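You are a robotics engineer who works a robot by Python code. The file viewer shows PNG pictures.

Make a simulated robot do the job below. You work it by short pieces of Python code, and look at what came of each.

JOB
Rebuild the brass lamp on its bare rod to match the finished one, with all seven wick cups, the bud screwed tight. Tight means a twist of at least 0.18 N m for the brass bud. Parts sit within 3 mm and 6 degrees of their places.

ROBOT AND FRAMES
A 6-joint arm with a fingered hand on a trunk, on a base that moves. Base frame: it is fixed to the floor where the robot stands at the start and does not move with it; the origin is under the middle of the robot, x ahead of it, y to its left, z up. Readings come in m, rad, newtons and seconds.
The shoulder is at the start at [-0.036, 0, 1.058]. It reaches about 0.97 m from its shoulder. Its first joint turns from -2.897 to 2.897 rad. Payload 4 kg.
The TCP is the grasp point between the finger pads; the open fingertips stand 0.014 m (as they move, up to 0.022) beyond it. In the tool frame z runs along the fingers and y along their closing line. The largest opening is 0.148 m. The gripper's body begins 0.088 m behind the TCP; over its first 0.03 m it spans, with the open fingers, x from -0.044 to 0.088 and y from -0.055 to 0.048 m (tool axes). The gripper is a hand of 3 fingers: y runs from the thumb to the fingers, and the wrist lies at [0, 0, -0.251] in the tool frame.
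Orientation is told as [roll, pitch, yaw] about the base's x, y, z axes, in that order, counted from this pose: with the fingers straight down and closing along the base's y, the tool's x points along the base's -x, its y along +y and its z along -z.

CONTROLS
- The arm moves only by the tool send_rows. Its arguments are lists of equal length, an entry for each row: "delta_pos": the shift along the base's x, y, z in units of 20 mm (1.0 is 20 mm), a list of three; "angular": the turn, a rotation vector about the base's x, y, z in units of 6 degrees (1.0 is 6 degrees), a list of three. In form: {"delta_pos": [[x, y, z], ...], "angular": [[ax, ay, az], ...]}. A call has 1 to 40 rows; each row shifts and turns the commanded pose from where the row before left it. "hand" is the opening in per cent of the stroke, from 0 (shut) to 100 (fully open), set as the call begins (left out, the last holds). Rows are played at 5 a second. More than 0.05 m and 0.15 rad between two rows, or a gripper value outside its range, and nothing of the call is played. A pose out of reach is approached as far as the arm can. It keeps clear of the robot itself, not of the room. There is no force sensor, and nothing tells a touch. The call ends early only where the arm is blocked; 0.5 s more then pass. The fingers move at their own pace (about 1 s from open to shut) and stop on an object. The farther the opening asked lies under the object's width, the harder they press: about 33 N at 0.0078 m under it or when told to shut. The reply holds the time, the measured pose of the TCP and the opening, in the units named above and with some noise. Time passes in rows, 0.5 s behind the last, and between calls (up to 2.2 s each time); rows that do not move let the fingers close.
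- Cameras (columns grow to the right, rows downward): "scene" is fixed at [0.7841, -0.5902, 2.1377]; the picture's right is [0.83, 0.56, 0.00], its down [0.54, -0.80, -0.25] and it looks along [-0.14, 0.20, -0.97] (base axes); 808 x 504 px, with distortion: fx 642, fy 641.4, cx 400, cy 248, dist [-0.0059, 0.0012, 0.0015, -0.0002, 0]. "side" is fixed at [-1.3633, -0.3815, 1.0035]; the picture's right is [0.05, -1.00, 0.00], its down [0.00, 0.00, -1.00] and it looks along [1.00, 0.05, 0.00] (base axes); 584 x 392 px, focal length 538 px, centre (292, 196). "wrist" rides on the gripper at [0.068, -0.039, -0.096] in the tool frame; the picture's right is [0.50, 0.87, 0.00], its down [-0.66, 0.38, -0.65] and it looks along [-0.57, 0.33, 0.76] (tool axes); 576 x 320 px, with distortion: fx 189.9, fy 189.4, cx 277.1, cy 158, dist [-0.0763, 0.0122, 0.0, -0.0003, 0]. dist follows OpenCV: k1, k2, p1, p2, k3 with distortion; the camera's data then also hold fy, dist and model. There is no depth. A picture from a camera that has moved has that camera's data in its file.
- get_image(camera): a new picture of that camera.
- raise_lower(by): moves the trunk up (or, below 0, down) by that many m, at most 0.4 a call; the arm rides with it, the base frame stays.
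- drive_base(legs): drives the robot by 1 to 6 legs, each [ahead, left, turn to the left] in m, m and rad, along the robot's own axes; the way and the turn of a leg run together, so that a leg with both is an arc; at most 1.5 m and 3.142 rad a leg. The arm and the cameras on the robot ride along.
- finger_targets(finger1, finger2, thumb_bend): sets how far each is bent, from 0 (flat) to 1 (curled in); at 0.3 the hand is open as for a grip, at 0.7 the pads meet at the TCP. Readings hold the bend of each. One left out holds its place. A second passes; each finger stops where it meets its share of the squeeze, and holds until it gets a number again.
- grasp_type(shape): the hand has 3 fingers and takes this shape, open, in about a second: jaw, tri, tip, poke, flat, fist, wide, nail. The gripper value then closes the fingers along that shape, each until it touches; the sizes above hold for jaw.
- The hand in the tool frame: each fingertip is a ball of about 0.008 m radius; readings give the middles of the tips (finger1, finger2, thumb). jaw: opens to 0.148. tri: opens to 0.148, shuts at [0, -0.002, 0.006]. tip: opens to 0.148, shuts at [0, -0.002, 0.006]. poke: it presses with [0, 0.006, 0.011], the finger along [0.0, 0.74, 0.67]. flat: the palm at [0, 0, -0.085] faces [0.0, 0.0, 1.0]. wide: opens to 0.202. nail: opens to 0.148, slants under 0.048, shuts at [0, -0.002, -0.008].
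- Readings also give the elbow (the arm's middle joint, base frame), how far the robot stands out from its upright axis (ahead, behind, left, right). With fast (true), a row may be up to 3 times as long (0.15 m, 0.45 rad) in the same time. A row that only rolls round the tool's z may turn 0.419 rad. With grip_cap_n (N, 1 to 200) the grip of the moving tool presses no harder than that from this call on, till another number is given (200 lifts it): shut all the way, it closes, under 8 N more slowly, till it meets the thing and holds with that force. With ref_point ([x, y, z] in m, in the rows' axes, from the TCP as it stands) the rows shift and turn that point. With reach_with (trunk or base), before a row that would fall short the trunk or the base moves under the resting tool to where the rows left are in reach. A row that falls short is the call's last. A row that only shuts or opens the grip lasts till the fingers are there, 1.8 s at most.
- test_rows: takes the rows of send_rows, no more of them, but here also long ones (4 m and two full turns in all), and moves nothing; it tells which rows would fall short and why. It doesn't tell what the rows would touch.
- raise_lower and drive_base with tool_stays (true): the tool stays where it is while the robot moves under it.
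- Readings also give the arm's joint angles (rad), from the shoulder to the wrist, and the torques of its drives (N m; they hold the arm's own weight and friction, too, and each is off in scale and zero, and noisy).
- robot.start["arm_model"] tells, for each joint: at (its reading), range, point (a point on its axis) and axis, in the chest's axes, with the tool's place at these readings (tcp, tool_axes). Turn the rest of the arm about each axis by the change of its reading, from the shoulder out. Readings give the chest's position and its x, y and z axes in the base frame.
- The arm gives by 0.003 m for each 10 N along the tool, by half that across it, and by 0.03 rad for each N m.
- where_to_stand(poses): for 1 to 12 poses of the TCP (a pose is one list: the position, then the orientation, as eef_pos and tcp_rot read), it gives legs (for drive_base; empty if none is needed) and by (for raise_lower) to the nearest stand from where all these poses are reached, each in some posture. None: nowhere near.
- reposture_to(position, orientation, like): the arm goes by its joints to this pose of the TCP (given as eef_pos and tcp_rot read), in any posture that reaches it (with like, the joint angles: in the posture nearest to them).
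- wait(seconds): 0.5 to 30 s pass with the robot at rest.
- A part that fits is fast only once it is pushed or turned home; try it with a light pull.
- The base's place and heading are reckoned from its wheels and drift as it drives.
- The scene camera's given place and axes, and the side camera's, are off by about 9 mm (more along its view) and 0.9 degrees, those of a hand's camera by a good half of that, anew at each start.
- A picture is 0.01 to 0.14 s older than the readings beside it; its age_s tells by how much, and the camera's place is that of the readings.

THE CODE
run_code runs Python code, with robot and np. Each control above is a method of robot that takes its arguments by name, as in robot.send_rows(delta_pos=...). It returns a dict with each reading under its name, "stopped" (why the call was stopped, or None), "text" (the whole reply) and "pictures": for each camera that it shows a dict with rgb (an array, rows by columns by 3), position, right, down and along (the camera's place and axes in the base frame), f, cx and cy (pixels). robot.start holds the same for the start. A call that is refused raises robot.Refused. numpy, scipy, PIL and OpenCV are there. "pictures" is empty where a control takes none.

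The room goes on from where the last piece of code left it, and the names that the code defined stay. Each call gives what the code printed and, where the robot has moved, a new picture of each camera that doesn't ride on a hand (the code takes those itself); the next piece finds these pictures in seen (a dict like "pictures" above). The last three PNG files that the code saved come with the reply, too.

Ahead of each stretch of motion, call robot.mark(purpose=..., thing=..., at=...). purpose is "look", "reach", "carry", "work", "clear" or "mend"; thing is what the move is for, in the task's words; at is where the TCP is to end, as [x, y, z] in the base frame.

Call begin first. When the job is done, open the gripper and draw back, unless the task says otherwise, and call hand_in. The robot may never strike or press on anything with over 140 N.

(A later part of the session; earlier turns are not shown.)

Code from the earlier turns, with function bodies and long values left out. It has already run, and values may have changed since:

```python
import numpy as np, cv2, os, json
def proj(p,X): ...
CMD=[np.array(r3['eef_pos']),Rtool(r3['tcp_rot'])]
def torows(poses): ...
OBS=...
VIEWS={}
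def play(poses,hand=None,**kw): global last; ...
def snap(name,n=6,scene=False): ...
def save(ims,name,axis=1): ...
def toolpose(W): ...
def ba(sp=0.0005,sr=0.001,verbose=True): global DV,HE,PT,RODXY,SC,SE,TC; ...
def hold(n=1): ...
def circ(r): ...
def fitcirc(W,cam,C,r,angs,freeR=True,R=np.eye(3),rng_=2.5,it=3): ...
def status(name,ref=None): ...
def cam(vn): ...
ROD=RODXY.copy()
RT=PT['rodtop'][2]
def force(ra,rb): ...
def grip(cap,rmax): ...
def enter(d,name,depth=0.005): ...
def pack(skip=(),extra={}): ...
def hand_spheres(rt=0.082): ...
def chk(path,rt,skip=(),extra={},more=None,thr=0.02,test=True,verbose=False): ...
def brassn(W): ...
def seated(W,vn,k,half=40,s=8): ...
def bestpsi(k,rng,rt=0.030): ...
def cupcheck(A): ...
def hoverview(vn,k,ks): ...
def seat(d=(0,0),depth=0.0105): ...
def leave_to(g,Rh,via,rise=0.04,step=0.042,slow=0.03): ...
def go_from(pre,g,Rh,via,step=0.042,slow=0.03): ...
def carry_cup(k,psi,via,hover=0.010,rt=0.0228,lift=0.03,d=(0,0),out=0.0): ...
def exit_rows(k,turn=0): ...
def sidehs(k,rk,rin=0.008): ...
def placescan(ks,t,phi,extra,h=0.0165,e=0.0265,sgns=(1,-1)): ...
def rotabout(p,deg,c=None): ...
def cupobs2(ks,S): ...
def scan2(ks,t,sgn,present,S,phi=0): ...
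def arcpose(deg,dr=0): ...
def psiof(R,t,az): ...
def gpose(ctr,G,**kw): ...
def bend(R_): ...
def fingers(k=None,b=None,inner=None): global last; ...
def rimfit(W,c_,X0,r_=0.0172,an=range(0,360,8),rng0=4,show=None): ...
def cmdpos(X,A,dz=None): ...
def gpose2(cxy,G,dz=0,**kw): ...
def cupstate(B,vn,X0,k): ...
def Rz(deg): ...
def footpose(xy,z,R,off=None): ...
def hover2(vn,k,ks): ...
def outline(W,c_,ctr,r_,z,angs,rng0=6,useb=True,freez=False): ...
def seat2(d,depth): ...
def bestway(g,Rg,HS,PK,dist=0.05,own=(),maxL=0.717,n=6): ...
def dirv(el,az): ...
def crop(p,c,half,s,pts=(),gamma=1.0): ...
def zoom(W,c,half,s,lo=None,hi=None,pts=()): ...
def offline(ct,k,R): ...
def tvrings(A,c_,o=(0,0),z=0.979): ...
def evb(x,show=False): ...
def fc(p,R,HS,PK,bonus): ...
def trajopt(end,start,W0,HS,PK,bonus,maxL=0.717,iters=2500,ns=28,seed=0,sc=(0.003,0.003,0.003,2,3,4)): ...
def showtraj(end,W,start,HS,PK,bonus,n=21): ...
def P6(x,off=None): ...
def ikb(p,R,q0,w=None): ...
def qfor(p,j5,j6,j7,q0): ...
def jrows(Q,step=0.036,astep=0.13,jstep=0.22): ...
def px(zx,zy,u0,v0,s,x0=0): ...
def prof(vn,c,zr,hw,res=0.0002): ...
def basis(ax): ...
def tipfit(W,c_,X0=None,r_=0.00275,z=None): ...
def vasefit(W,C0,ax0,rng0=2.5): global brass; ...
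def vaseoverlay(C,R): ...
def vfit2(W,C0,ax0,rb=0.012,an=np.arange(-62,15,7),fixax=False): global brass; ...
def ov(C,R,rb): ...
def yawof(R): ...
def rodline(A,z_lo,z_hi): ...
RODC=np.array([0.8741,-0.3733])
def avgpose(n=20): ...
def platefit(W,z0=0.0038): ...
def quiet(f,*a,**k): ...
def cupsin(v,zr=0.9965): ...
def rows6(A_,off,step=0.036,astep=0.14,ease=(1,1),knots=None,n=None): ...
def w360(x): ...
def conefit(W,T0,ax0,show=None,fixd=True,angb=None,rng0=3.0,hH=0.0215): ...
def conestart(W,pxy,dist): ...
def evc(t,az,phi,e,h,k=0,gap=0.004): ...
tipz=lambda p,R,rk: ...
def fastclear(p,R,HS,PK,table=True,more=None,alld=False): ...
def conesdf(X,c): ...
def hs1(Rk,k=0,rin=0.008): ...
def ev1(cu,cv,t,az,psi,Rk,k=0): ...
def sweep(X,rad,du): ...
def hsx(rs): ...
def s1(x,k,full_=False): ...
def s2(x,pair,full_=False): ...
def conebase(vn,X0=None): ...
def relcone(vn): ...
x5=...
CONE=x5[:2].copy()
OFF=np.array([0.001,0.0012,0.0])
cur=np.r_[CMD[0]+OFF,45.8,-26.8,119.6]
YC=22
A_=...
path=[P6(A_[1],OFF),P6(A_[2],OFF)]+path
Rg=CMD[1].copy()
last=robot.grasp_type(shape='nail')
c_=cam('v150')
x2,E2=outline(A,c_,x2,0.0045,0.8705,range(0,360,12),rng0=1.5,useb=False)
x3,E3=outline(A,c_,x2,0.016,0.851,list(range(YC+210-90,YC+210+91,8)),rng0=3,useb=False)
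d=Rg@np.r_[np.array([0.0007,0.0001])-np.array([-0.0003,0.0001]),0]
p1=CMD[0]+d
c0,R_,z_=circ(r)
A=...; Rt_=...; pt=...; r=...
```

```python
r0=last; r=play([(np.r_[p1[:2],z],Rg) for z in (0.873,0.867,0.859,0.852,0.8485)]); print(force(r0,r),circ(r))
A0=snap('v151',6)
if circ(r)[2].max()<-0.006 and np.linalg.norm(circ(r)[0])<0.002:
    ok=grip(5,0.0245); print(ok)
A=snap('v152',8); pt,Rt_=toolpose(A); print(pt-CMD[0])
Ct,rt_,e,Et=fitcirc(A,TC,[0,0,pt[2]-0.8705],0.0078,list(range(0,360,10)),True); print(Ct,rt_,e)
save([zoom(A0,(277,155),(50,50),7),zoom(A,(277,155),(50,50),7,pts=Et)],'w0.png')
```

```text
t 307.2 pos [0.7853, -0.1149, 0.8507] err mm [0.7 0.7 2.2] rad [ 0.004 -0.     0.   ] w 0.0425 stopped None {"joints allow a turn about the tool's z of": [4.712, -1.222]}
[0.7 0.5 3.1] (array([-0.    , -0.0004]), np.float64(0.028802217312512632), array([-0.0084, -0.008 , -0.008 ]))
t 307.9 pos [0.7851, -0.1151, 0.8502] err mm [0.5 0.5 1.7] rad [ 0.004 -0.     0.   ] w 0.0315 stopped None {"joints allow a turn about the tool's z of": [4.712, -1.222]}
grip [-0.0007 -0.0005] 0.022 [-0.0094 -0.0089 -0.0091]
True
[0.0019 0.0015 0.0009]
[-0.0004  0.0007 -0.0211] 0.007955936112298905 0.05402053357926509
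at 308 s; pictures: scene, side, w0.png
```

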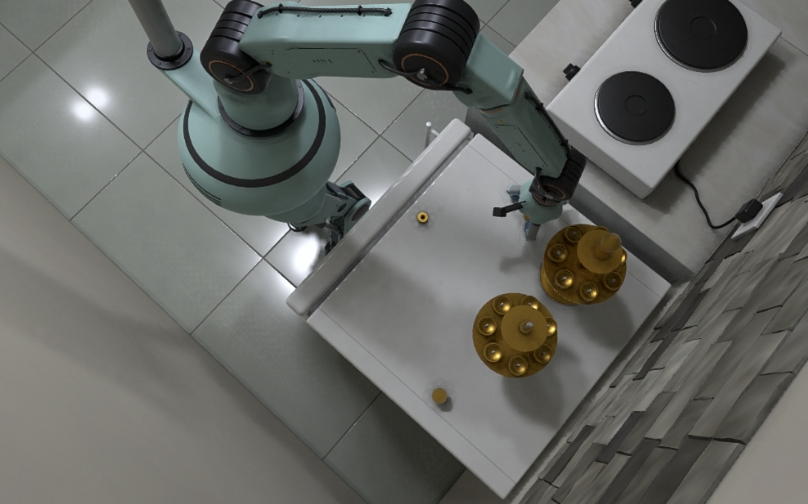

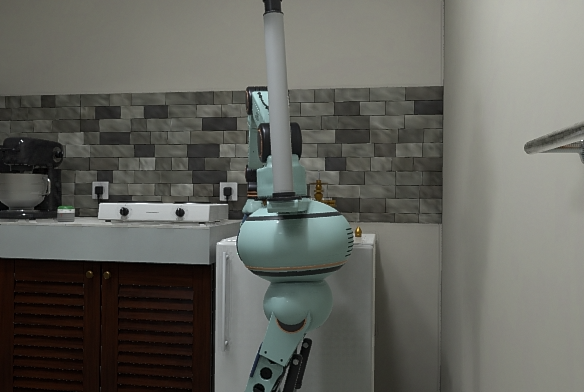

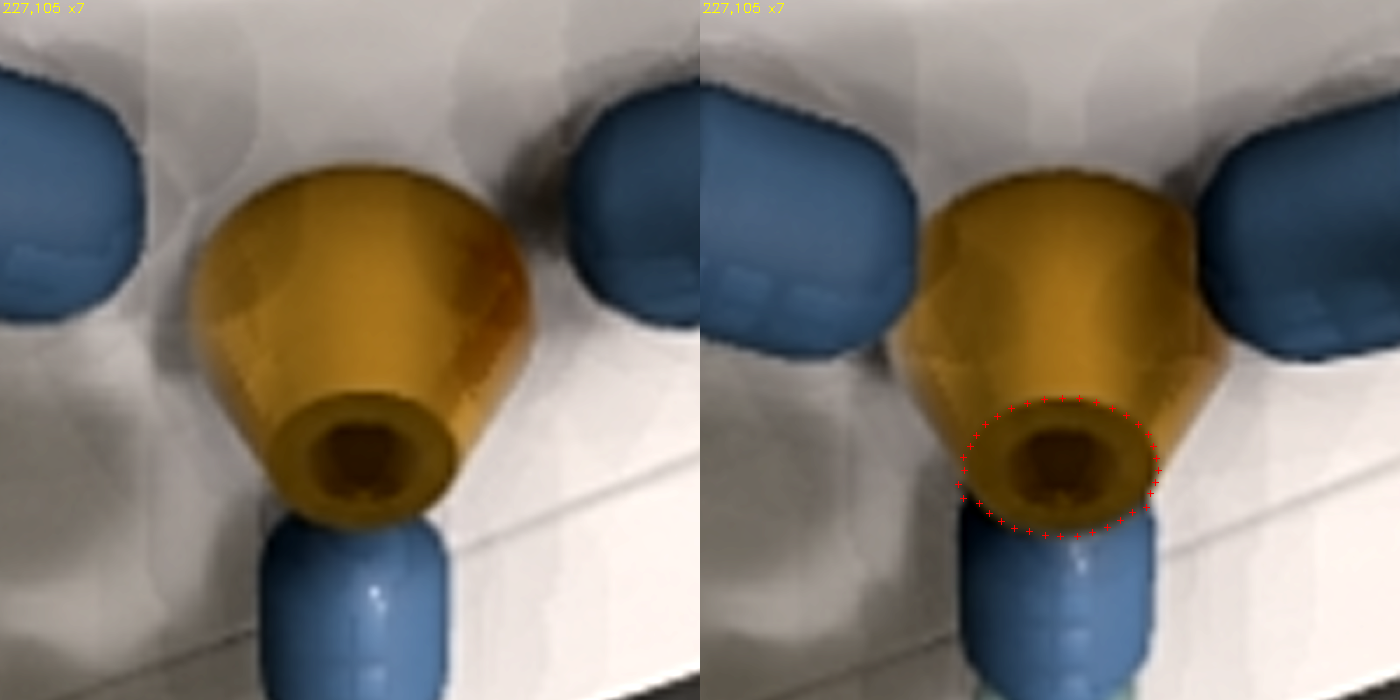

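```python
p0=CMD[0].copy(); robot.mark(purpose='carry',thing='cone',at=[float(RODC[0]),float(RODC[1]),1.084])
r=play([(p0+[0,0,z],Rg) for z in (0.003,0.008,0.014)]); print(circ(r))
A=snap('v153',8); pt,Rt_=toolpose(A); print(pt-CMD[0])
Ct2,rt_,e,Et=fitcirc(A,TC,Ct,0.0078,list(range(0,360,10)),True); print(Ct2,rt_,e)
save([zoom(VIEWS['v152'],(277,150),(50,50),7),zoom(A,(277,150),(50,50),7,pts=Et)],'w0.png')
```

```text
t 309.2 pos [0.7859, -0.1158, 0.8616] err mm [ 1.3 -0.2 -0.9] rad [0.006 0.002 0.   ] w 0.0263 stopped None {"joints allow a turn about the tool's z of": [4.712, -1.222]}
(array([-0.0003, -0.    ]), np.float64(0.02048828791697829), array([-0.0081, -0.0079, -0.0082]))
[ 0.001   0.0012 -0.001 ]
[ 0.0015 -0.0012 -0.0211] 0.007527489590695068 0.12915134521591498
at 309 s; pictures: scene, side, w0.png
```

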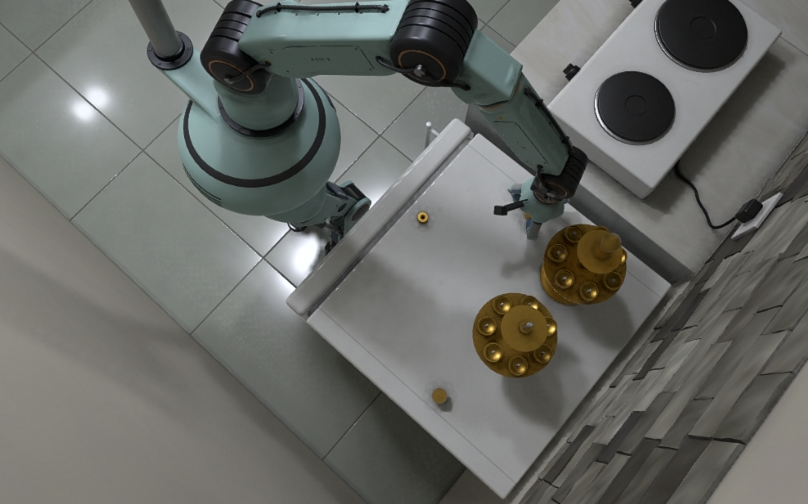

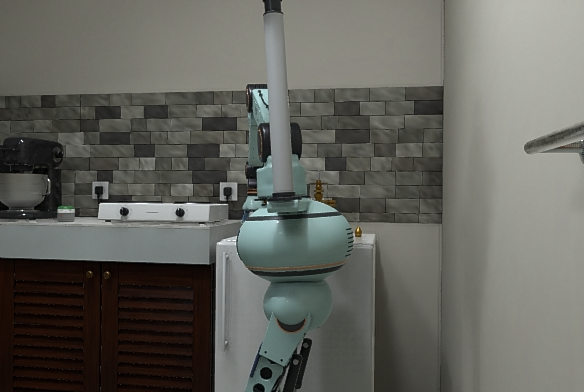

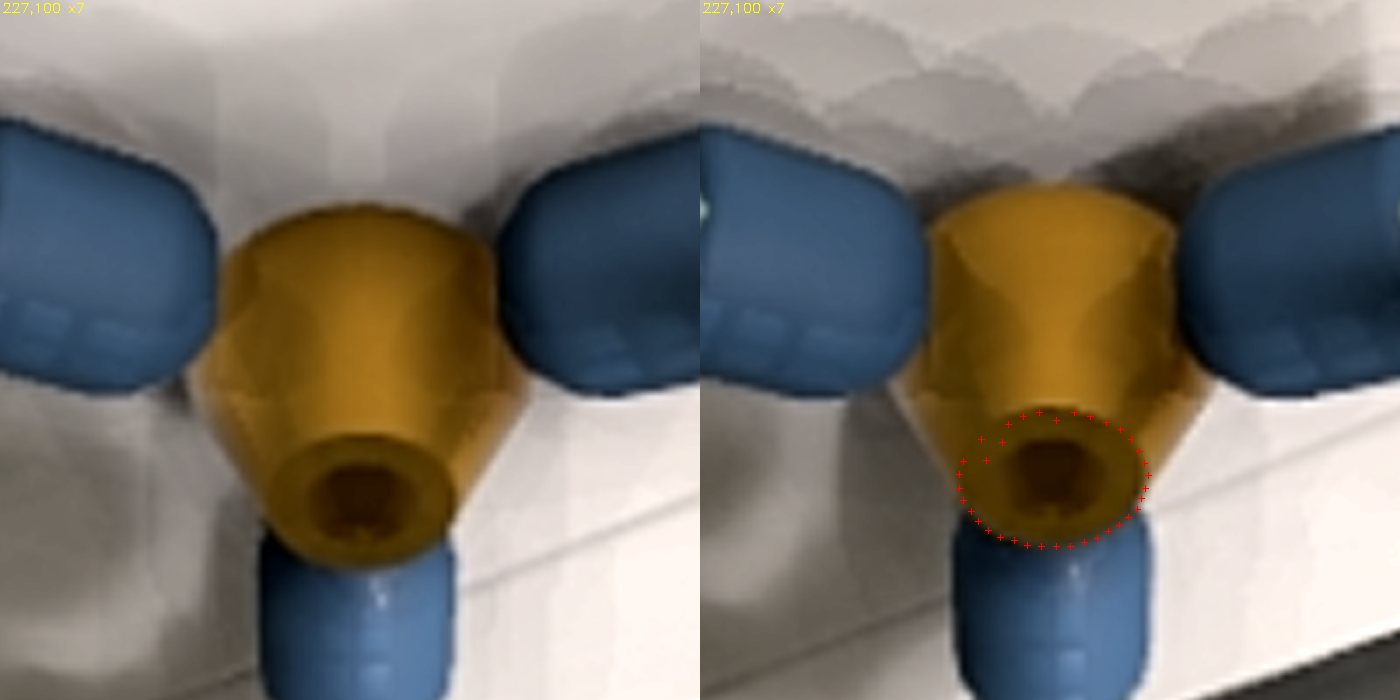

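```python
def conetop(W,z0):
    C_,r_,e,E=fitcirc(W,TC,[0,0,z0],0.0079,list(range(0,360,10)),True,rng_=4)
    C_,r_,e,E=fitcirc(W,TC,C_,0.0079,list(range(0,360,10)),True,rng_=2)
    q_=proj(TC,C_)[0]; cd=np.array([0.866,-0.5,0]); zz=z0+(C_@cd+0.0007)/0.0759*(z0+0.0994)
    print('top px',np.round(q_,2),'z if on axis',round(zz*1e3,2),'lateral',round(C_@np.array([0.5,0.866,0])*1e3,2),'r',round(r_*1e3,2),round(e,2)); return zz,E
conetop(VIEWS['v152'],-0.021); z1,_=conetop(VIEWS['v153'],-0.0185)
last=robot.wait(seconds=1.0); print(circ(last))
A=snap('v154',8); z2,Et=conetop(A,z1)
save([zoom(VIEWS['v153'],(277,150),(50,50),7),zoom(A,(277,150),(50,50),7,pts=Et)],'w0.png')
```

```text
top px [278.14 171.72] z if on axis -21.06 lateral 0.39 r 7.96 0.06
top px [276.71 168.11] z if on axis -18.02 lateral -0.43 r 7.98 0.07
(array([-0.0003, -0.    ]), np.float64(0.02048828791697829), array([-0.0081, -0.0079, -0.0082]))
top px [276.7  168.04] z if on axis -17.97 lateral -0.44 r 8.06 0.06
at 310 s; pictures: scene, side, w0.png
```

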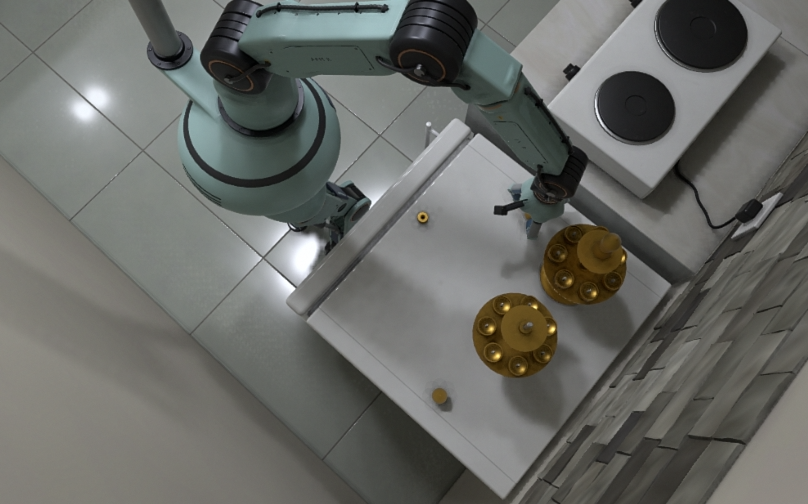

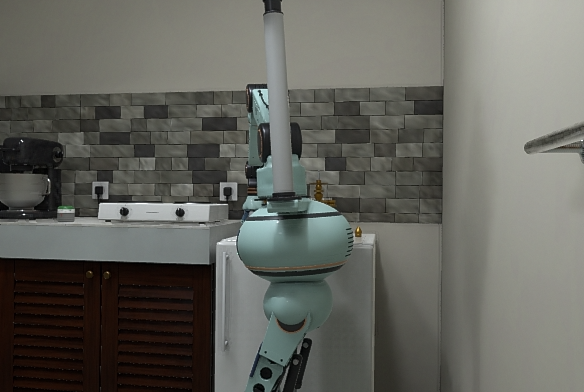

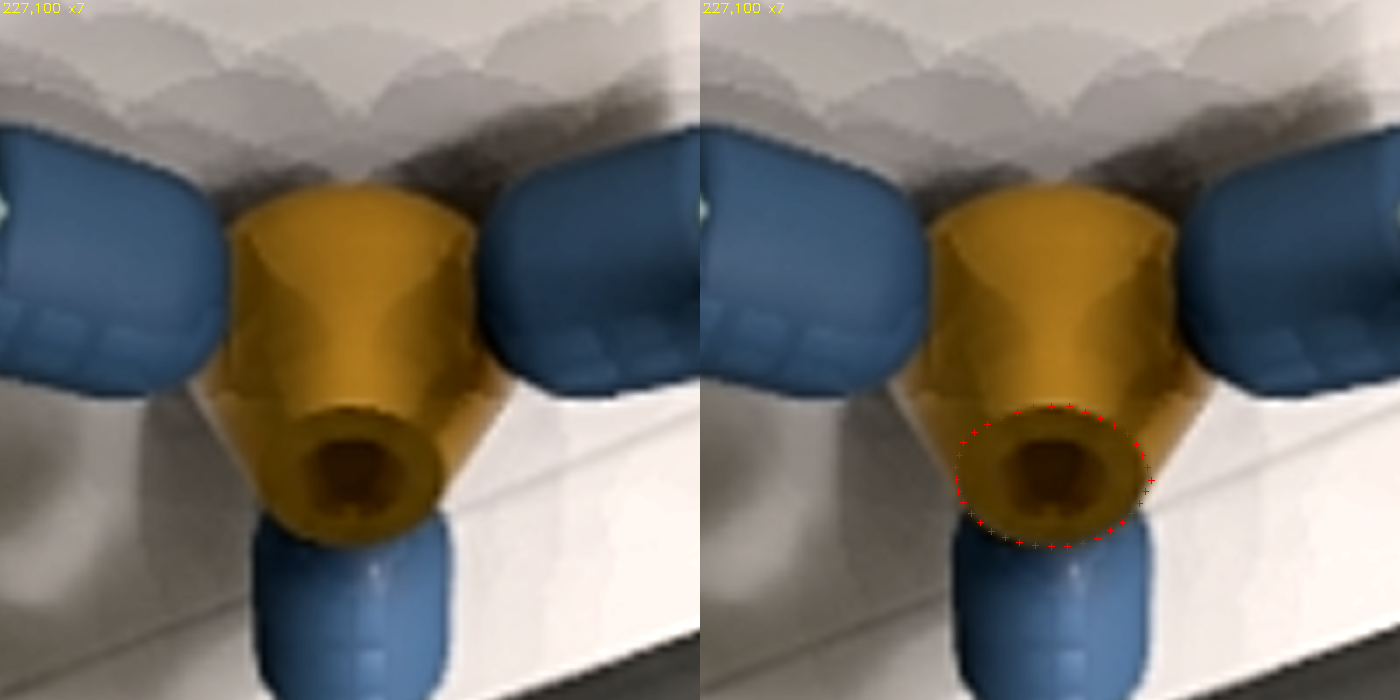

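```python
for k in ('cone','conew','conem'): OBS.pop(k,None)
hb=np.array([-0.0005,0.0,0.0038]); p0=CMD[0].copy(); RC22=np.array([0.8750,-0.3732]); tgt=np.r_[RC22,RT+0.012]-Rg@hb
pts_=np.array([p0,[0.772,-0.14,0.874],[0.752,-0.21,0.895],[0.752,-0.275,0.94],[0.77,-0.32,1.04],[0.815,-0.355,tgt[2]+0.004],[0.855,-0.369,tgt[2]+0.006],tgt])
A_=[np.r_[q_,0,0,YC] for q_ in pts_]
pa,_=rows6(A_[:4],np.zeros(3),step=0.024,ease=(1,1))
more=np.array([[0.012*np.cos(a),0.012*np.sin(a),0.0,0.004] for a in np.linspace(0,6.28,10,endpoint=False)])
ok,c=chk(pa,0.021,skip=('table',),more=more)
if ok and c>0.008:
    r=play(pa); print(circ(r)); A=snap('v155',8); z2,Et=conetop(A,z1)
    save([zoom(VIEWS['v154'],(277,150),(50,50),7),zoom(A,(277,150),(50,50),7,pts=Et)],'w0.png')
```

```text
rows 9 clear {} L 0.5747 j7 [-2.1  -1.82] j6min 0.63 dq 0.06
every row is in reach
t 312.3 pos [0.7522, -0.277, 0.9396] err mm [ 0.2 -2.  -0.4] rad [0.006 0.    0.   ] w 0.0264 stopped None {"joints allow a turn about the tool's z of": [5.061, -0.873]}
(array([-0.0003, -0.    ]), np.float64(0.02048828791697829), array([-0.0081, -0.0079, -0.0082]))
top px [276.58 168.09] z if on axis -18.01 lateral -0.51 r 8.07 0.08
at 312 s; pictures: scene, side, w0.png
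```

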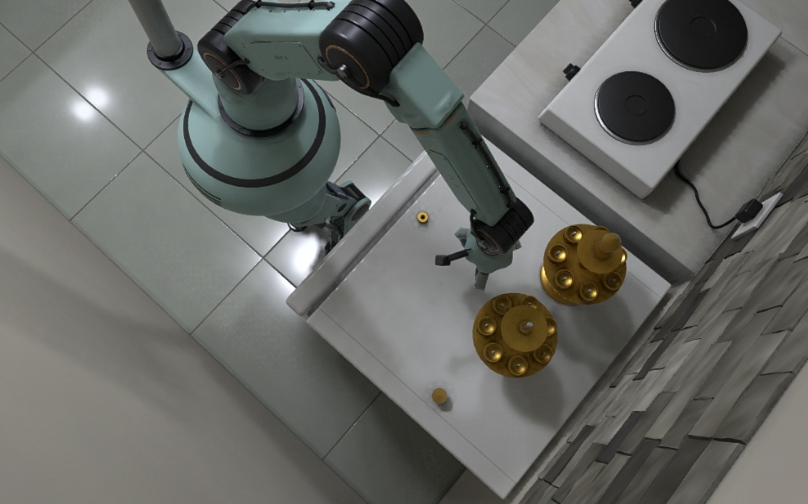

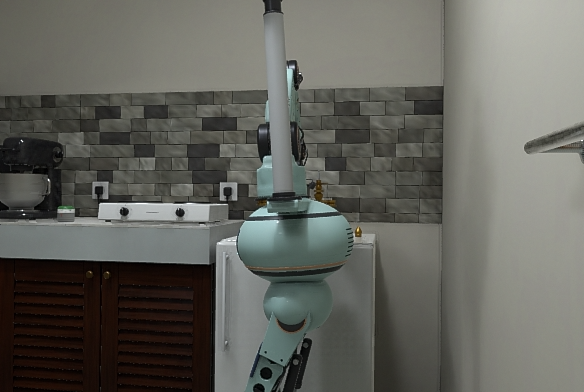

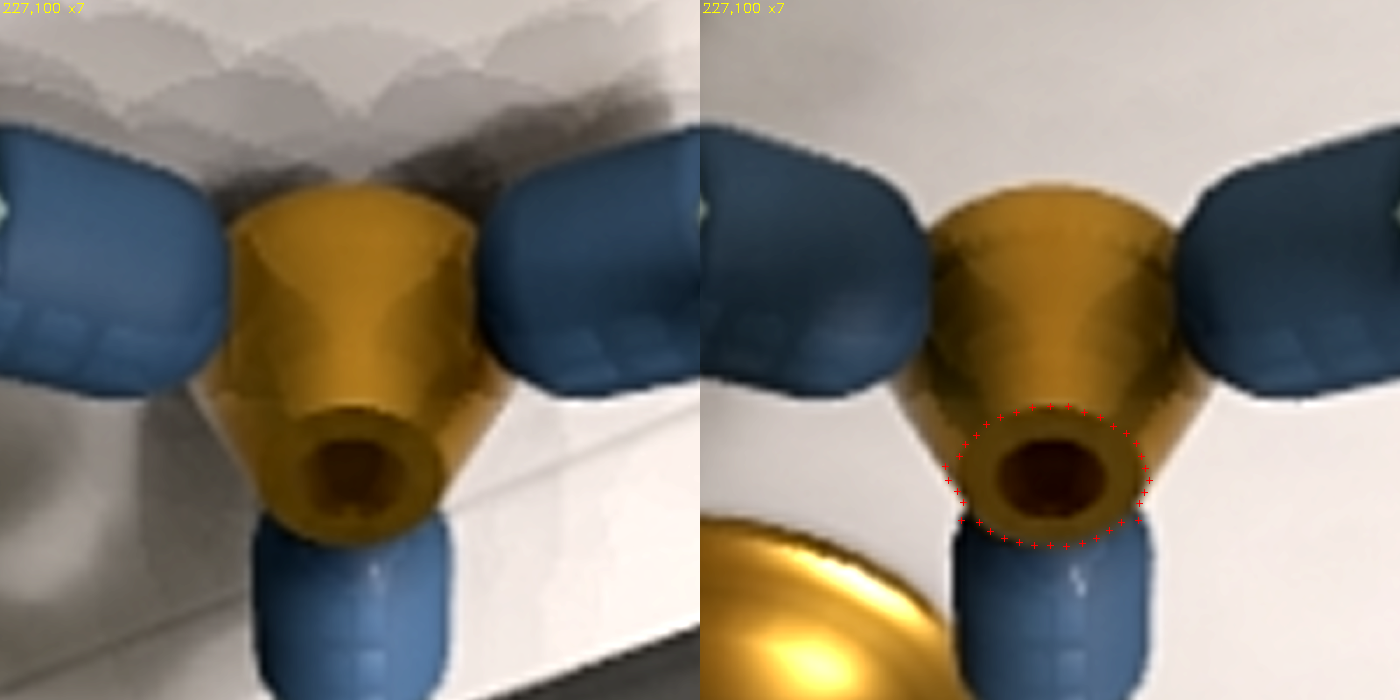

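```python
tgt=np.r_[RC22,RT+0.009]-Rg@hb
pts_=np.array([CMD[0],[0.762,-0.305,1.02],[0.80,-0.345,tgt[2]-0.002],[0.845,-0.365,tgt[2]+0.012],tgt+[0,0,0.008]])
pa,_=rows6([np.r_[q_,0,0,YC] for q_ in pts_],np.zeros(3),step=0.026,ease=(1,1)); pa+=[(tgt+[0,0,z],Rg) for z in (0.003,0)]
ok,c=chk(pa,0.021,skip=('table',),more=more)
if ok and c>0.003:
    r=play(pa); A=status('v156'); z2,Et=conetop(A,z1); c_=cam('v156'); pt,Rt_=toolpose(A)
    xp,Ep=outline(A,c_,ROD,0.039,1.0695,range(YC+210-100,YC+210+101,5),rng0=3,useb=False)
    xh,Eh=outline(A,c_,ROD,0.0101,1.082,range(YC+210-100,YC+210+101,8),rng0=2,useb=False)
    print(pt,Rt_[:,2],'h',pt+Rt_@hb); print(np.round(rodline(A,0.028,0.045)*1e3,1).T)
    save(zoom(A,(277,130),(70,60),8,pts=np.r_[Et,Ep,Eh]),'w0.png')
```

```text
rows 15 clear {'rod': (9.3, 14)} L 0.6986 j7 [-2.18 -2.1 ] j6min 0.74 dq 0.18
every row is in reach
t 315.5 pos [0.8764, -0.3726, 1.1345] err mm [1.9 0.8 1. ] rad [0.006 0.002 0.   ] w 0.0264 stopped None {"joints allow a turn about the tool's z of": [5.061, -0.698]}
fk-cmd [1.5 0.2 1.1] tq [2.13, -26.32, 0.2, -7.84, 0.09, -0.08, 0.18] circ (array([-0.0003, -0.    ]), np.float64(0.02048828791697829), array([-0.0081, -0.0079, -0.0082]))
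top px [276.35 168.  ] z if on axis -17.93 lateral -0.65 r 8.07 0.09
ctr off [-3.3  0.5 -0. ] res 0.3
ctr off [-2.7  0.1 -0. ] res 0.12
[ 0.8747 -0.3709  1.134 ] [-0.0031  0.0025 -1.    ] h [ 0.8751 -0.3707  1.1302]
[[28.  29.5 31.1 32.6 34.2 35.7 37.3 38.8 40.4 41.9 43.5 45. ]
 [-0.4 -0.2 -0.1 -0.2 -0.2 -0.2 -0.3 -0.3 -0.3 -0.3 -0.3 -0.4]
 [ 9.   8.2  8.   8.2  8.2  8.2  8.   8.   8.   8.   8.   8.2]]
at 315 s; pictures: scene, side, w0.png
```

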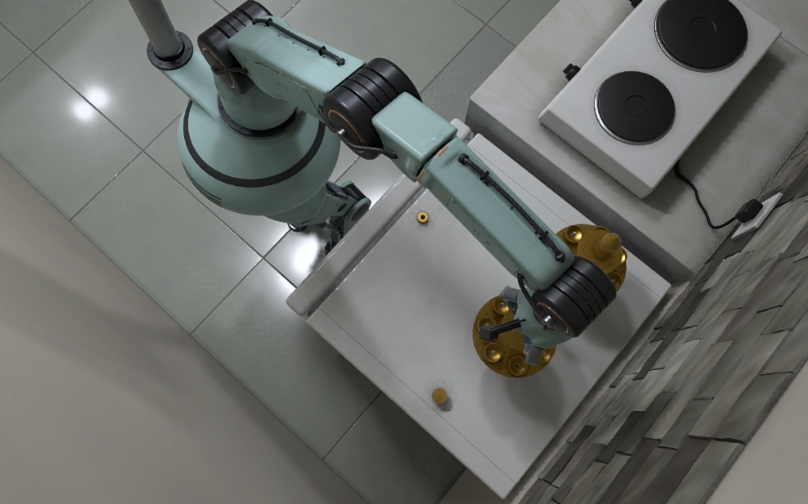

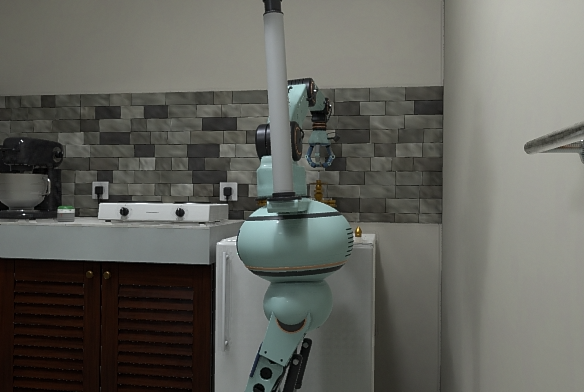

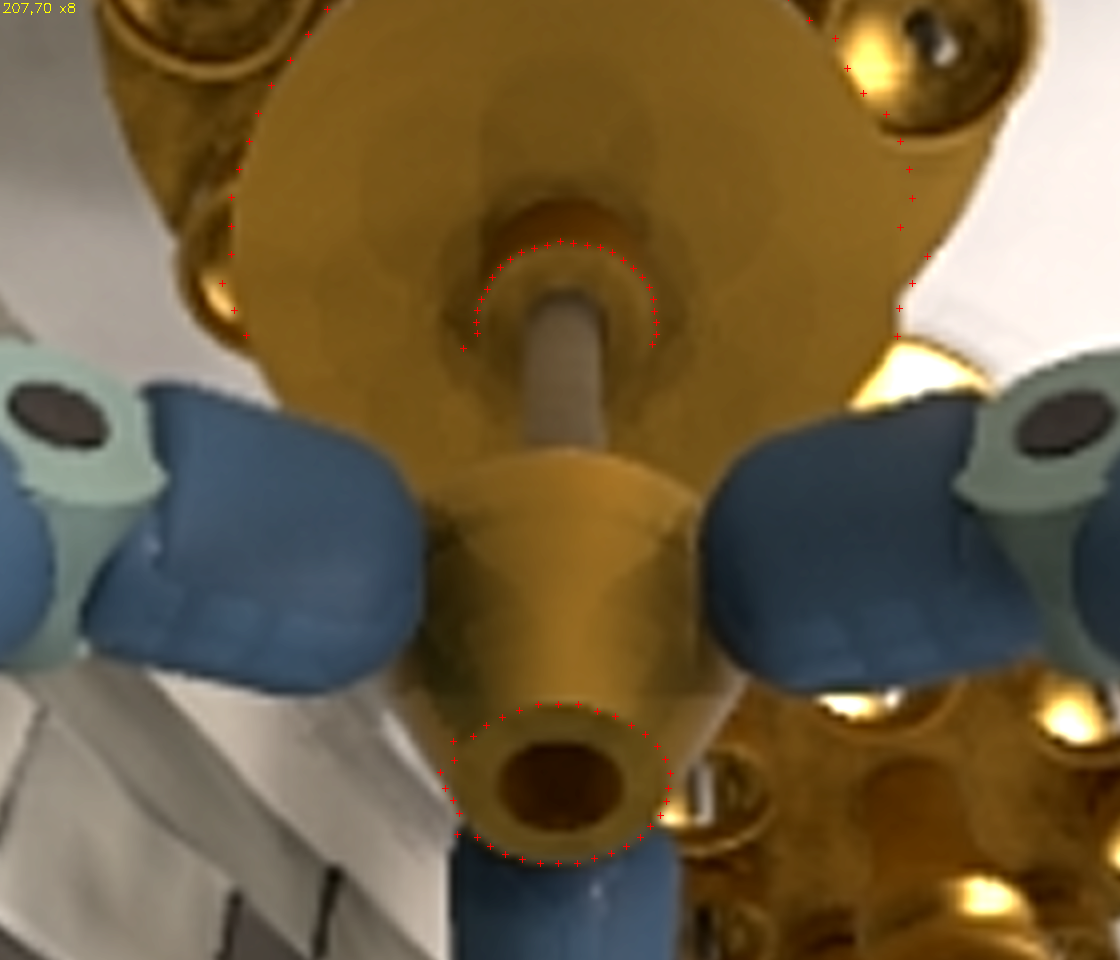

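```python
W=VIEWS['v132']; c2=cam('v132'); p2,R2=toolpose(W); print(p2-W['cmd'][0])
xt,Et2=tipfit(W,c2); xh2,Eh2=outline(W,c2,ROD,0.0101,1.082,range(120-100,120+101,8),rng0=2,useb=False); xp2,Ep2=outline(W,c2,ROD,0.039,1.0695,range(0,360,5),rng0=3,useb=False,freez=True)
cdir=R2@np.array([0.866,-0.5,0]); rel_=(xh2-xt)@cdir; zc=c2['position'][2]; print('hub-tip radial',rel_,'hub z',1.082-rel_/0.0759*(zc-1.082),'plate',xp2)
W=VIEWS['v131']; c2=cam('v131'); p2,R2=toolpose(W); xt1,Et1=outline(W,c2,ROD,0.00275,RT,range(0,360,20),rng0=4,useb=False); print(xt1,p2-W['cmd'][0])
# cone's foot in the hand
Cb,rb_,e,Eb=fitcirc(A,TC,[0,0,0.002],0.016,list(range(-75,16,5)),False,rng_=3); print(Cb,e)
Cb0,rb_,e,_=fitcirc(VIEWS['v152'],TC,[0,0,-0.001],0.016,list(range(-75,16,5)),False,rng_=3); print('on table',Cb0,e)
xh3,Eh3=outline(A,c_,xh,0.0101,1.082,range(YC+210-100,YC+210+101,8),rng0=2,useb=False,freez=True)
xp3,Ep3=outline(A,c_,xp,0.039,1.0695,range(YC+210-100,YC+210+101,5),rng0=2,useb=False,freez=True); print(xh3,xp3)
save([zoom(VIEWS['v132'],(277,110),(50,45),7,pts=np.r_[Et2,Eh2,Ep2]),zoom(A,(277,120),(50,45),7,pts=Eb)],'w0.png')
```

```text
[0.0001 0.0005 0.0001]
ctr off [-0.1  0.7  0. ] res 0.86
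ctr off [-1.7  0.6 -0. ] res 0.1
ctr off [-1.5  0.2 -1.7] res 0.23
hub-tip radial 0.0005570234473792579 hub z 1.0808273621317006 plate [ 0.8748 -0.3718  1.0678]
ctr off [ 1.3 -0.4  0. ] res 0.3
[ 0.8776 -0.3724  1.1207] [-0.      0.002  -0.0008]
[-0.0001 -0.0003  0.002 ] 0.24323024097993443
on table [ 0.0001  0.0004 -0.001 ] 0.035913462123272205
ctr off [ 1.4  1.8 -5.6] res 0.1
ctr off [-0.  0. -0.] res 0.29
[ 0.875  -0.37    1.0764] [ 0.873  -0.3715  1.0695]
at 315 s; pictures: w0.png
```

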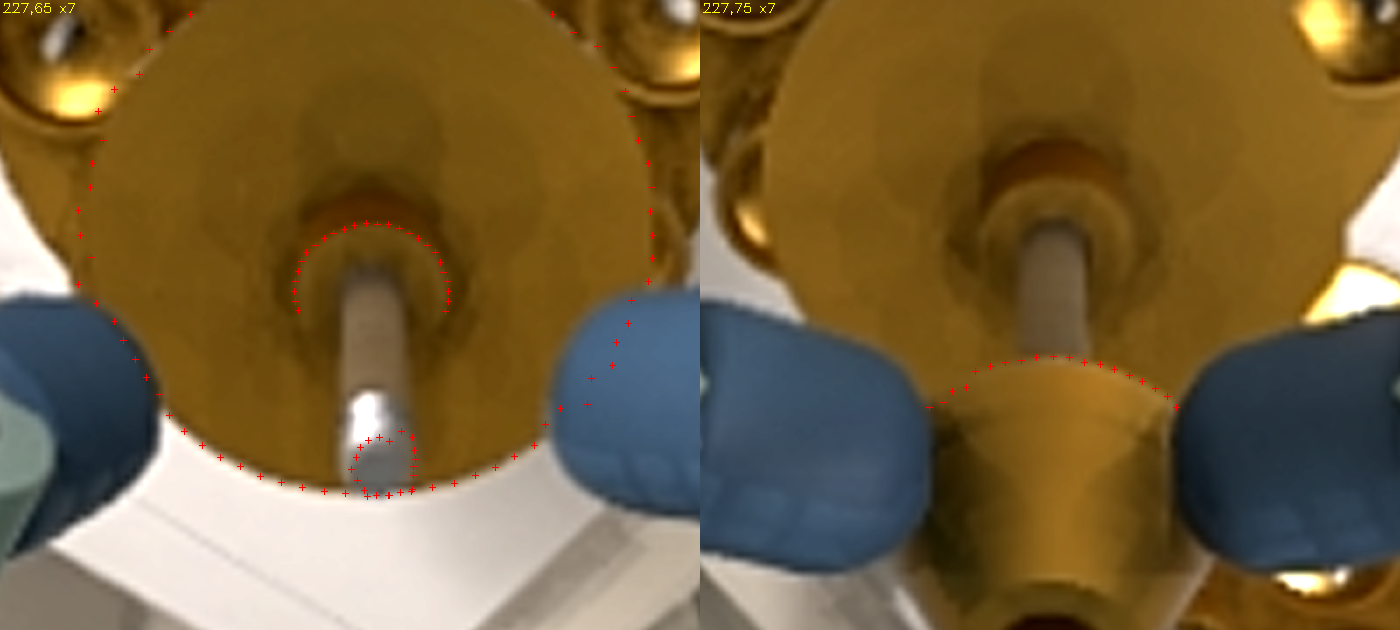

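```python
ok,A,F=enter(np.array([-0.0008,-0.001,0.0095]),'v157',depth=0.006); print(ok); z3,Et=conetop(A,z2)
save(zoom(A,(277,135),(60,55),8,pts=Et),'w0.png')
```

```text
t 316.5 pos [0.875, -0.3738, 1.1171] err mm [ 1.3  0.6 -0.9] rad [0.006 0.002 0.   ] w 0.0263 stopped None {"joints allow a turn about the tool's z of": [5.061, -0.698]}
fk-cmd [ 1.3  0.6 -0.4] tq [2.7, -26.53, 0.52, -6.83, -0.12, -0.1, 0.25] circ (array([-0.0004, -0.0007]), np.float64(0.020860296170087562), array([-0.0081, -0.0079, -0.0086]))
z lag mm -0.5 force [0.4 0.8 0.8]
True
top px [276.46 168.12] z if on axis -18.04 lateral -0.58 r 8.09 0.09
at 317 s; pictures: scene, side, w0.png
```

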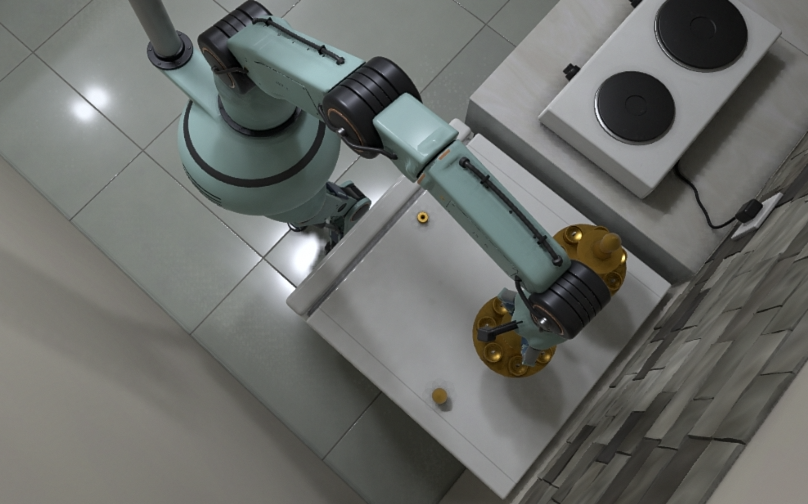

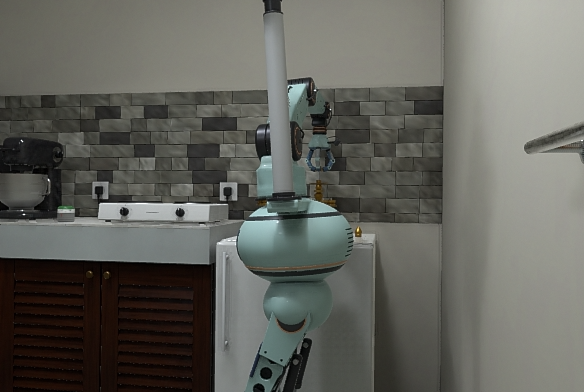

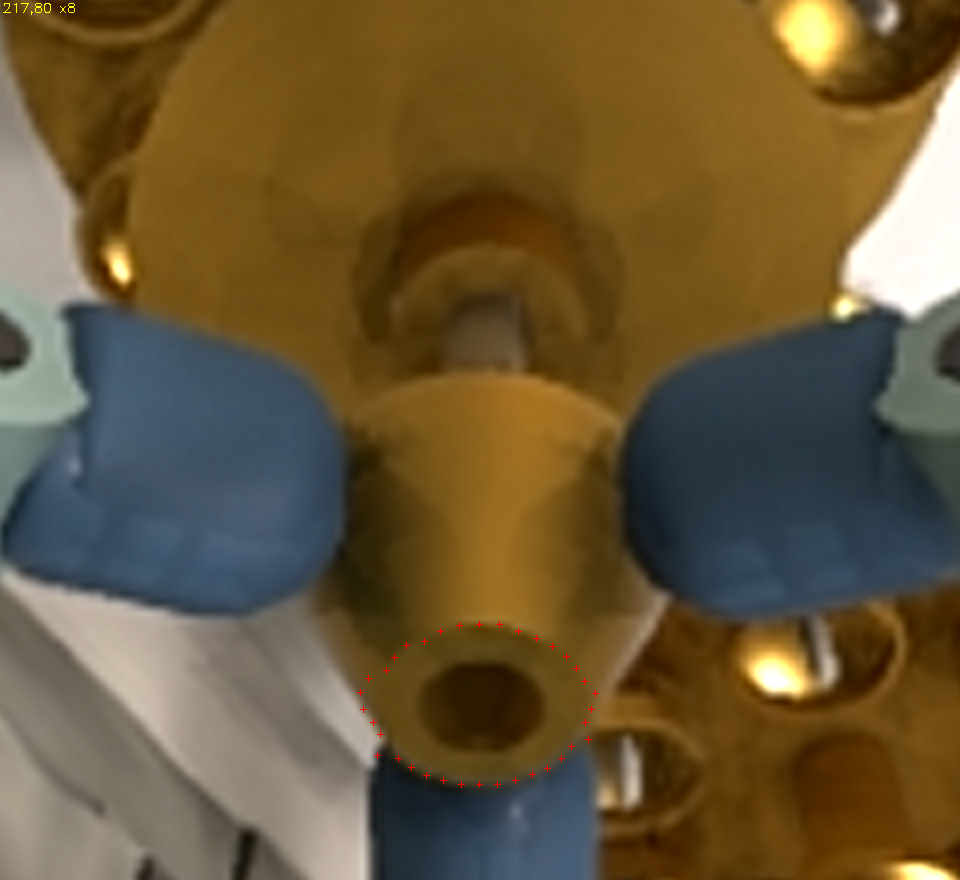

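```python
r0=last; p0=CMD[0].copy()
r=play([(np.r_[p0[:2],z],Rg) for z in (1.112,1.103,1.094,1.089,1.0865)]); print(force(r0,r),circ(r))
A=snap('v158',8); z3,Et=conetop(A,z2); pt,Rt_=toolpose(A); print(pt-CMD[0])
save(zoom(A,(277,160),(60,65),7),'w0.png')
OBS['cone']=(ROD.copy(),0.016,1.081,1.103)
CO=np.array([0.6001,-0.2465]); g=np.r_[CO-np.array([0.0008,0.001]),0.868]
path=leave_to(g,Rg,[(np.r_[0.80,-0.358,1.125],Rg),(np.r_[0.64,-0.27,0.99],Rg)],rise=0.032,slow=0.02)
ok,c=chk(path,0.027,skip=('table','collar','cone'),verbose=True)
```

```text
t 317.9 pos [0.8752, -0.3741, 1.0857] err mm [ 1.5  0.3 -0.8] rad [0.004 0.001 0.   ] w 0.0265 stopped None {"joints allow a turn about the tool's z of": [5.061, -0.698]}
[0.5 0.1 0.4] (array([-0.0003, -0.0007]), np.float64(0.020868600365549928), array([-0.0092, -0.0079, -0.0086]))
top px [276.23 170.3 ] z if on axis -19.95 lateral -0.72 r 8.28 0.15
[ 0.002   0.0023 -0.0002]
0 [ 0.874 -0.374  1.094] [ 1.62  0.89  0.88  0.07  1.37 -2.19] sdisch 0.008
1 [ 0.87  -0.373  1.114] [ 1.62  0.86  0.87  0.07  1.41 -2.19] rod 0.0109
2 [ 0.831 -0.365  1.122] [ 1.63  0.71  1.13  0.07  1.31 -2.19] rod 0.0258
3 [ 0.793 -0.353  1.115] [ 1.62  0.6   1.35  0.08  1.2  -2.2 ] sdisc 0.0426
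4 [ 0.762 -0.337  1.093] [ 1.6   0.53  1.54  0.08  1.08 -2.19] sdisc 0.0566
5 [ 0.733 -0.321  1.069] [ 1.58  0.48  1.69  0.09  0.97 -2.18] sdisc 0.0773
6 [ 0.704 -0.305  1.044] [ 1.55  0.44  1.84  0.09  0.87 -2.16] s4 0.0968
7 [ 0.676 -0.29   1.02 ] [ 1.52  0.41  1.97  0.1   0.76 -2.15] tray 0.1138
8 [ 0.648 -0.274  0.994] [ 1.49  0.4   2.08  0.12  0.65 -2.13] table 0.131
9 [ 0.625 -0.262  0.962] [ 1.46  0.42  2.18  0.14  0.54 -2.13] table 0.0992
10 [ 0.607 -0.252  0.927] [ 1.43  0.48  2.25  0.18  0.41 -2.14] table 0.0643
11 [ 0.603 -0.25   0.908] [ 1.42  0.52  2.26  0.21  0.35 -2.16] table 0.0446
12 [ 0.599 -0.248  0.888] [ 1.41  0.57  2.27  0.24  0.3  -2.19] table 0.025
13 [ 0.599 -0.248  0.879] [ 1.41  0.6   2.27  0.26  0.27 -2.21] table 0.016
14 [ 0.599 -0.248  0.872] [ 1.4   0.62  2.26  0.28  0.26 -2.23] table 0.009
15 [ 0.599 -0.248  0.868] [ 1.4   0.63  2.26  0.29  0.25 -2.24] table 0.005
rows 16 clear {'rod': (10.5, 2), 'bead': (16.5, 0), 'sdisc': (4.0, 0), 'sdisch': (6.4, 0)} L 0.6855 j7 [-2.24 -2.13] j6min 0.25 dq 0.25
every row is in reach
at 318 s; pictures: scene, side, w0.png
```

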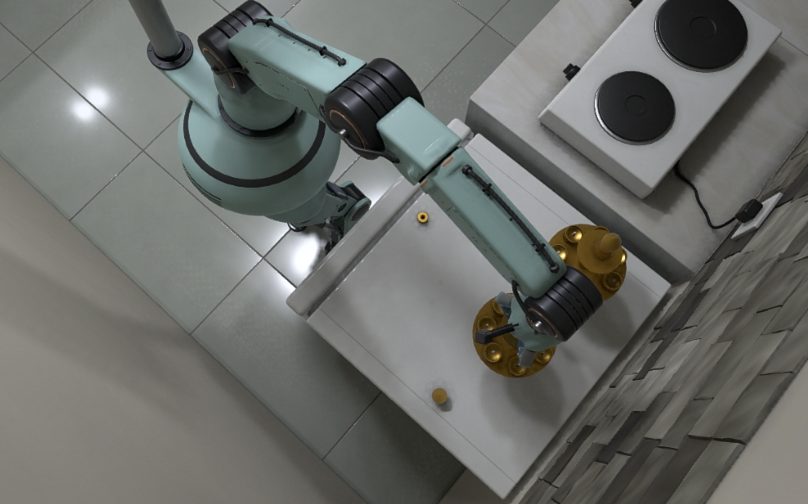

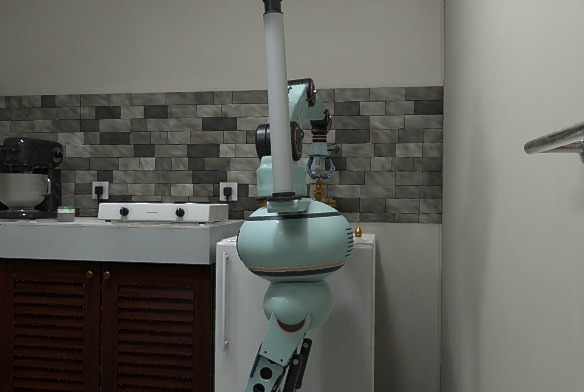

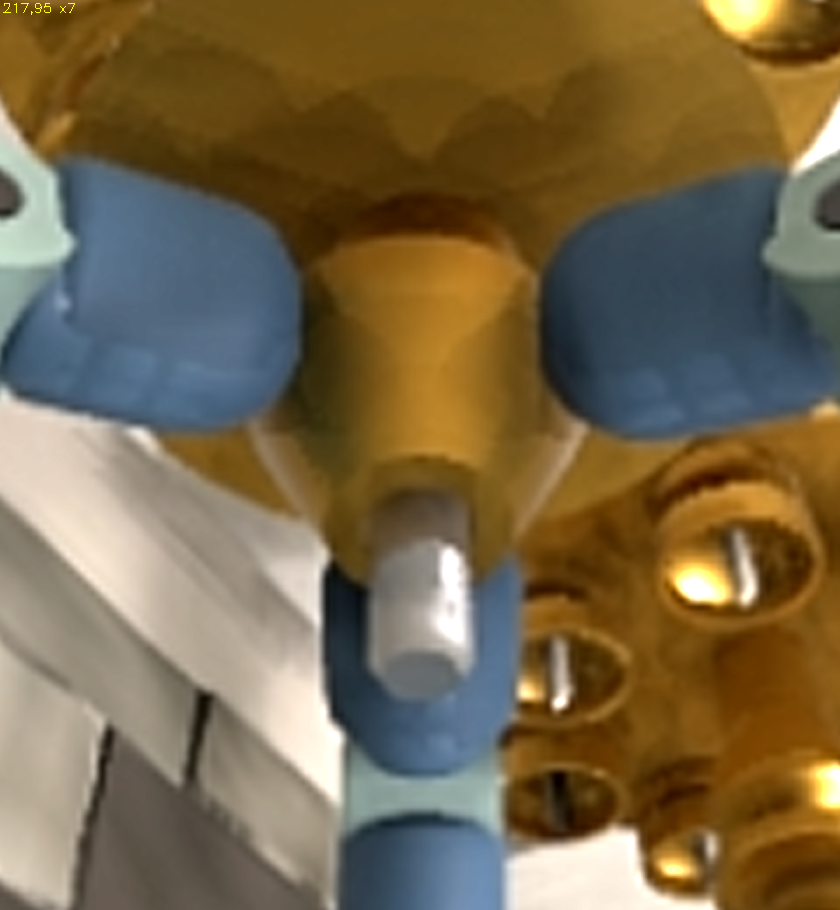

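```python
dp,an=torows(path+[(np.r_[g[:2],0.8485],Rg)]); t_=robot.test_rows(delta_pos=dp,angular=an)['text']; print(t_[:100])
if t_.startswith('every'):
    robot.mark(purpose='clear',thing='cone',at=[float(x) for x in CMD[0]])
    r=play(hold(),hand=27,grip_cap_n=200); print(circ(r)); A0=snap('v159',8)
    robot.mark(purpose='reach',thing='collar',at=[float(g[0]),float(g[1]),0.8485])
    r=play(path); print(circ(r))
    A=snap('v160',8); pt,Rt_=toolpose(A); print(pt-CMD[0])
    Ct,rt_,e,Et=fitcirc(A,TC,[0,0,pt[2]-0.861],0.0105,list(range(0,360,10)),True,rng_=4); print(Ct,rt_,e)
    Ch,rh_,e,Eh=fitcirc(A,TC,Ct,0.0045,list(range(0,360,15)),True,rng_=2); print(Ch,rh_,e)
    save([zoom(A0,(277,165),(50,55),7),zoom(A,(277,135),(40,38),10,pts=np.r_[Et,Eh])],'w0.png')
```

```text
every row is in reach
fingertips at the last pose, as now bent (base frame): [[0.58, -0.245, 0.858],
t 319.1 pos [0.875, -0.3745, 1.0859] err mm [ 1.3 -0.1 -0.6] rad [0.006 0.002 0.   ] w 0.0395 stopped None {"joints allow a turn about the tool's z of": [5.061, -0.698]}
(array([0.0001, 0.0001]), np.float64(0.027637021073280504), array([-0.0086, -0.0091, -0.009 ]))
t 322.6 pos [0.6005, -0.2468, 0.8673] err mm [ 1.2  0.7 -0.7] rad [0.006 0.002 0.   ] w 0.0396 stopped None {"joints allow a turn about the tool's z of": [5.236, -0.698]}
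(array([0.0001, 0.0001]), np.float64(0.027637021073280504), array([-0.0086, -0.0091, -0.009 ]))
[0.0008 0.0013 0.0003]
[-0.0005  0.0001  0.0073] 0.010958764108088569 0.0966867215336448
[-0.0002  0.0003  0.0073] 0.004637455902440289 0.0760809841933662
at 323 s; pictures: scene, side, w0.png
```

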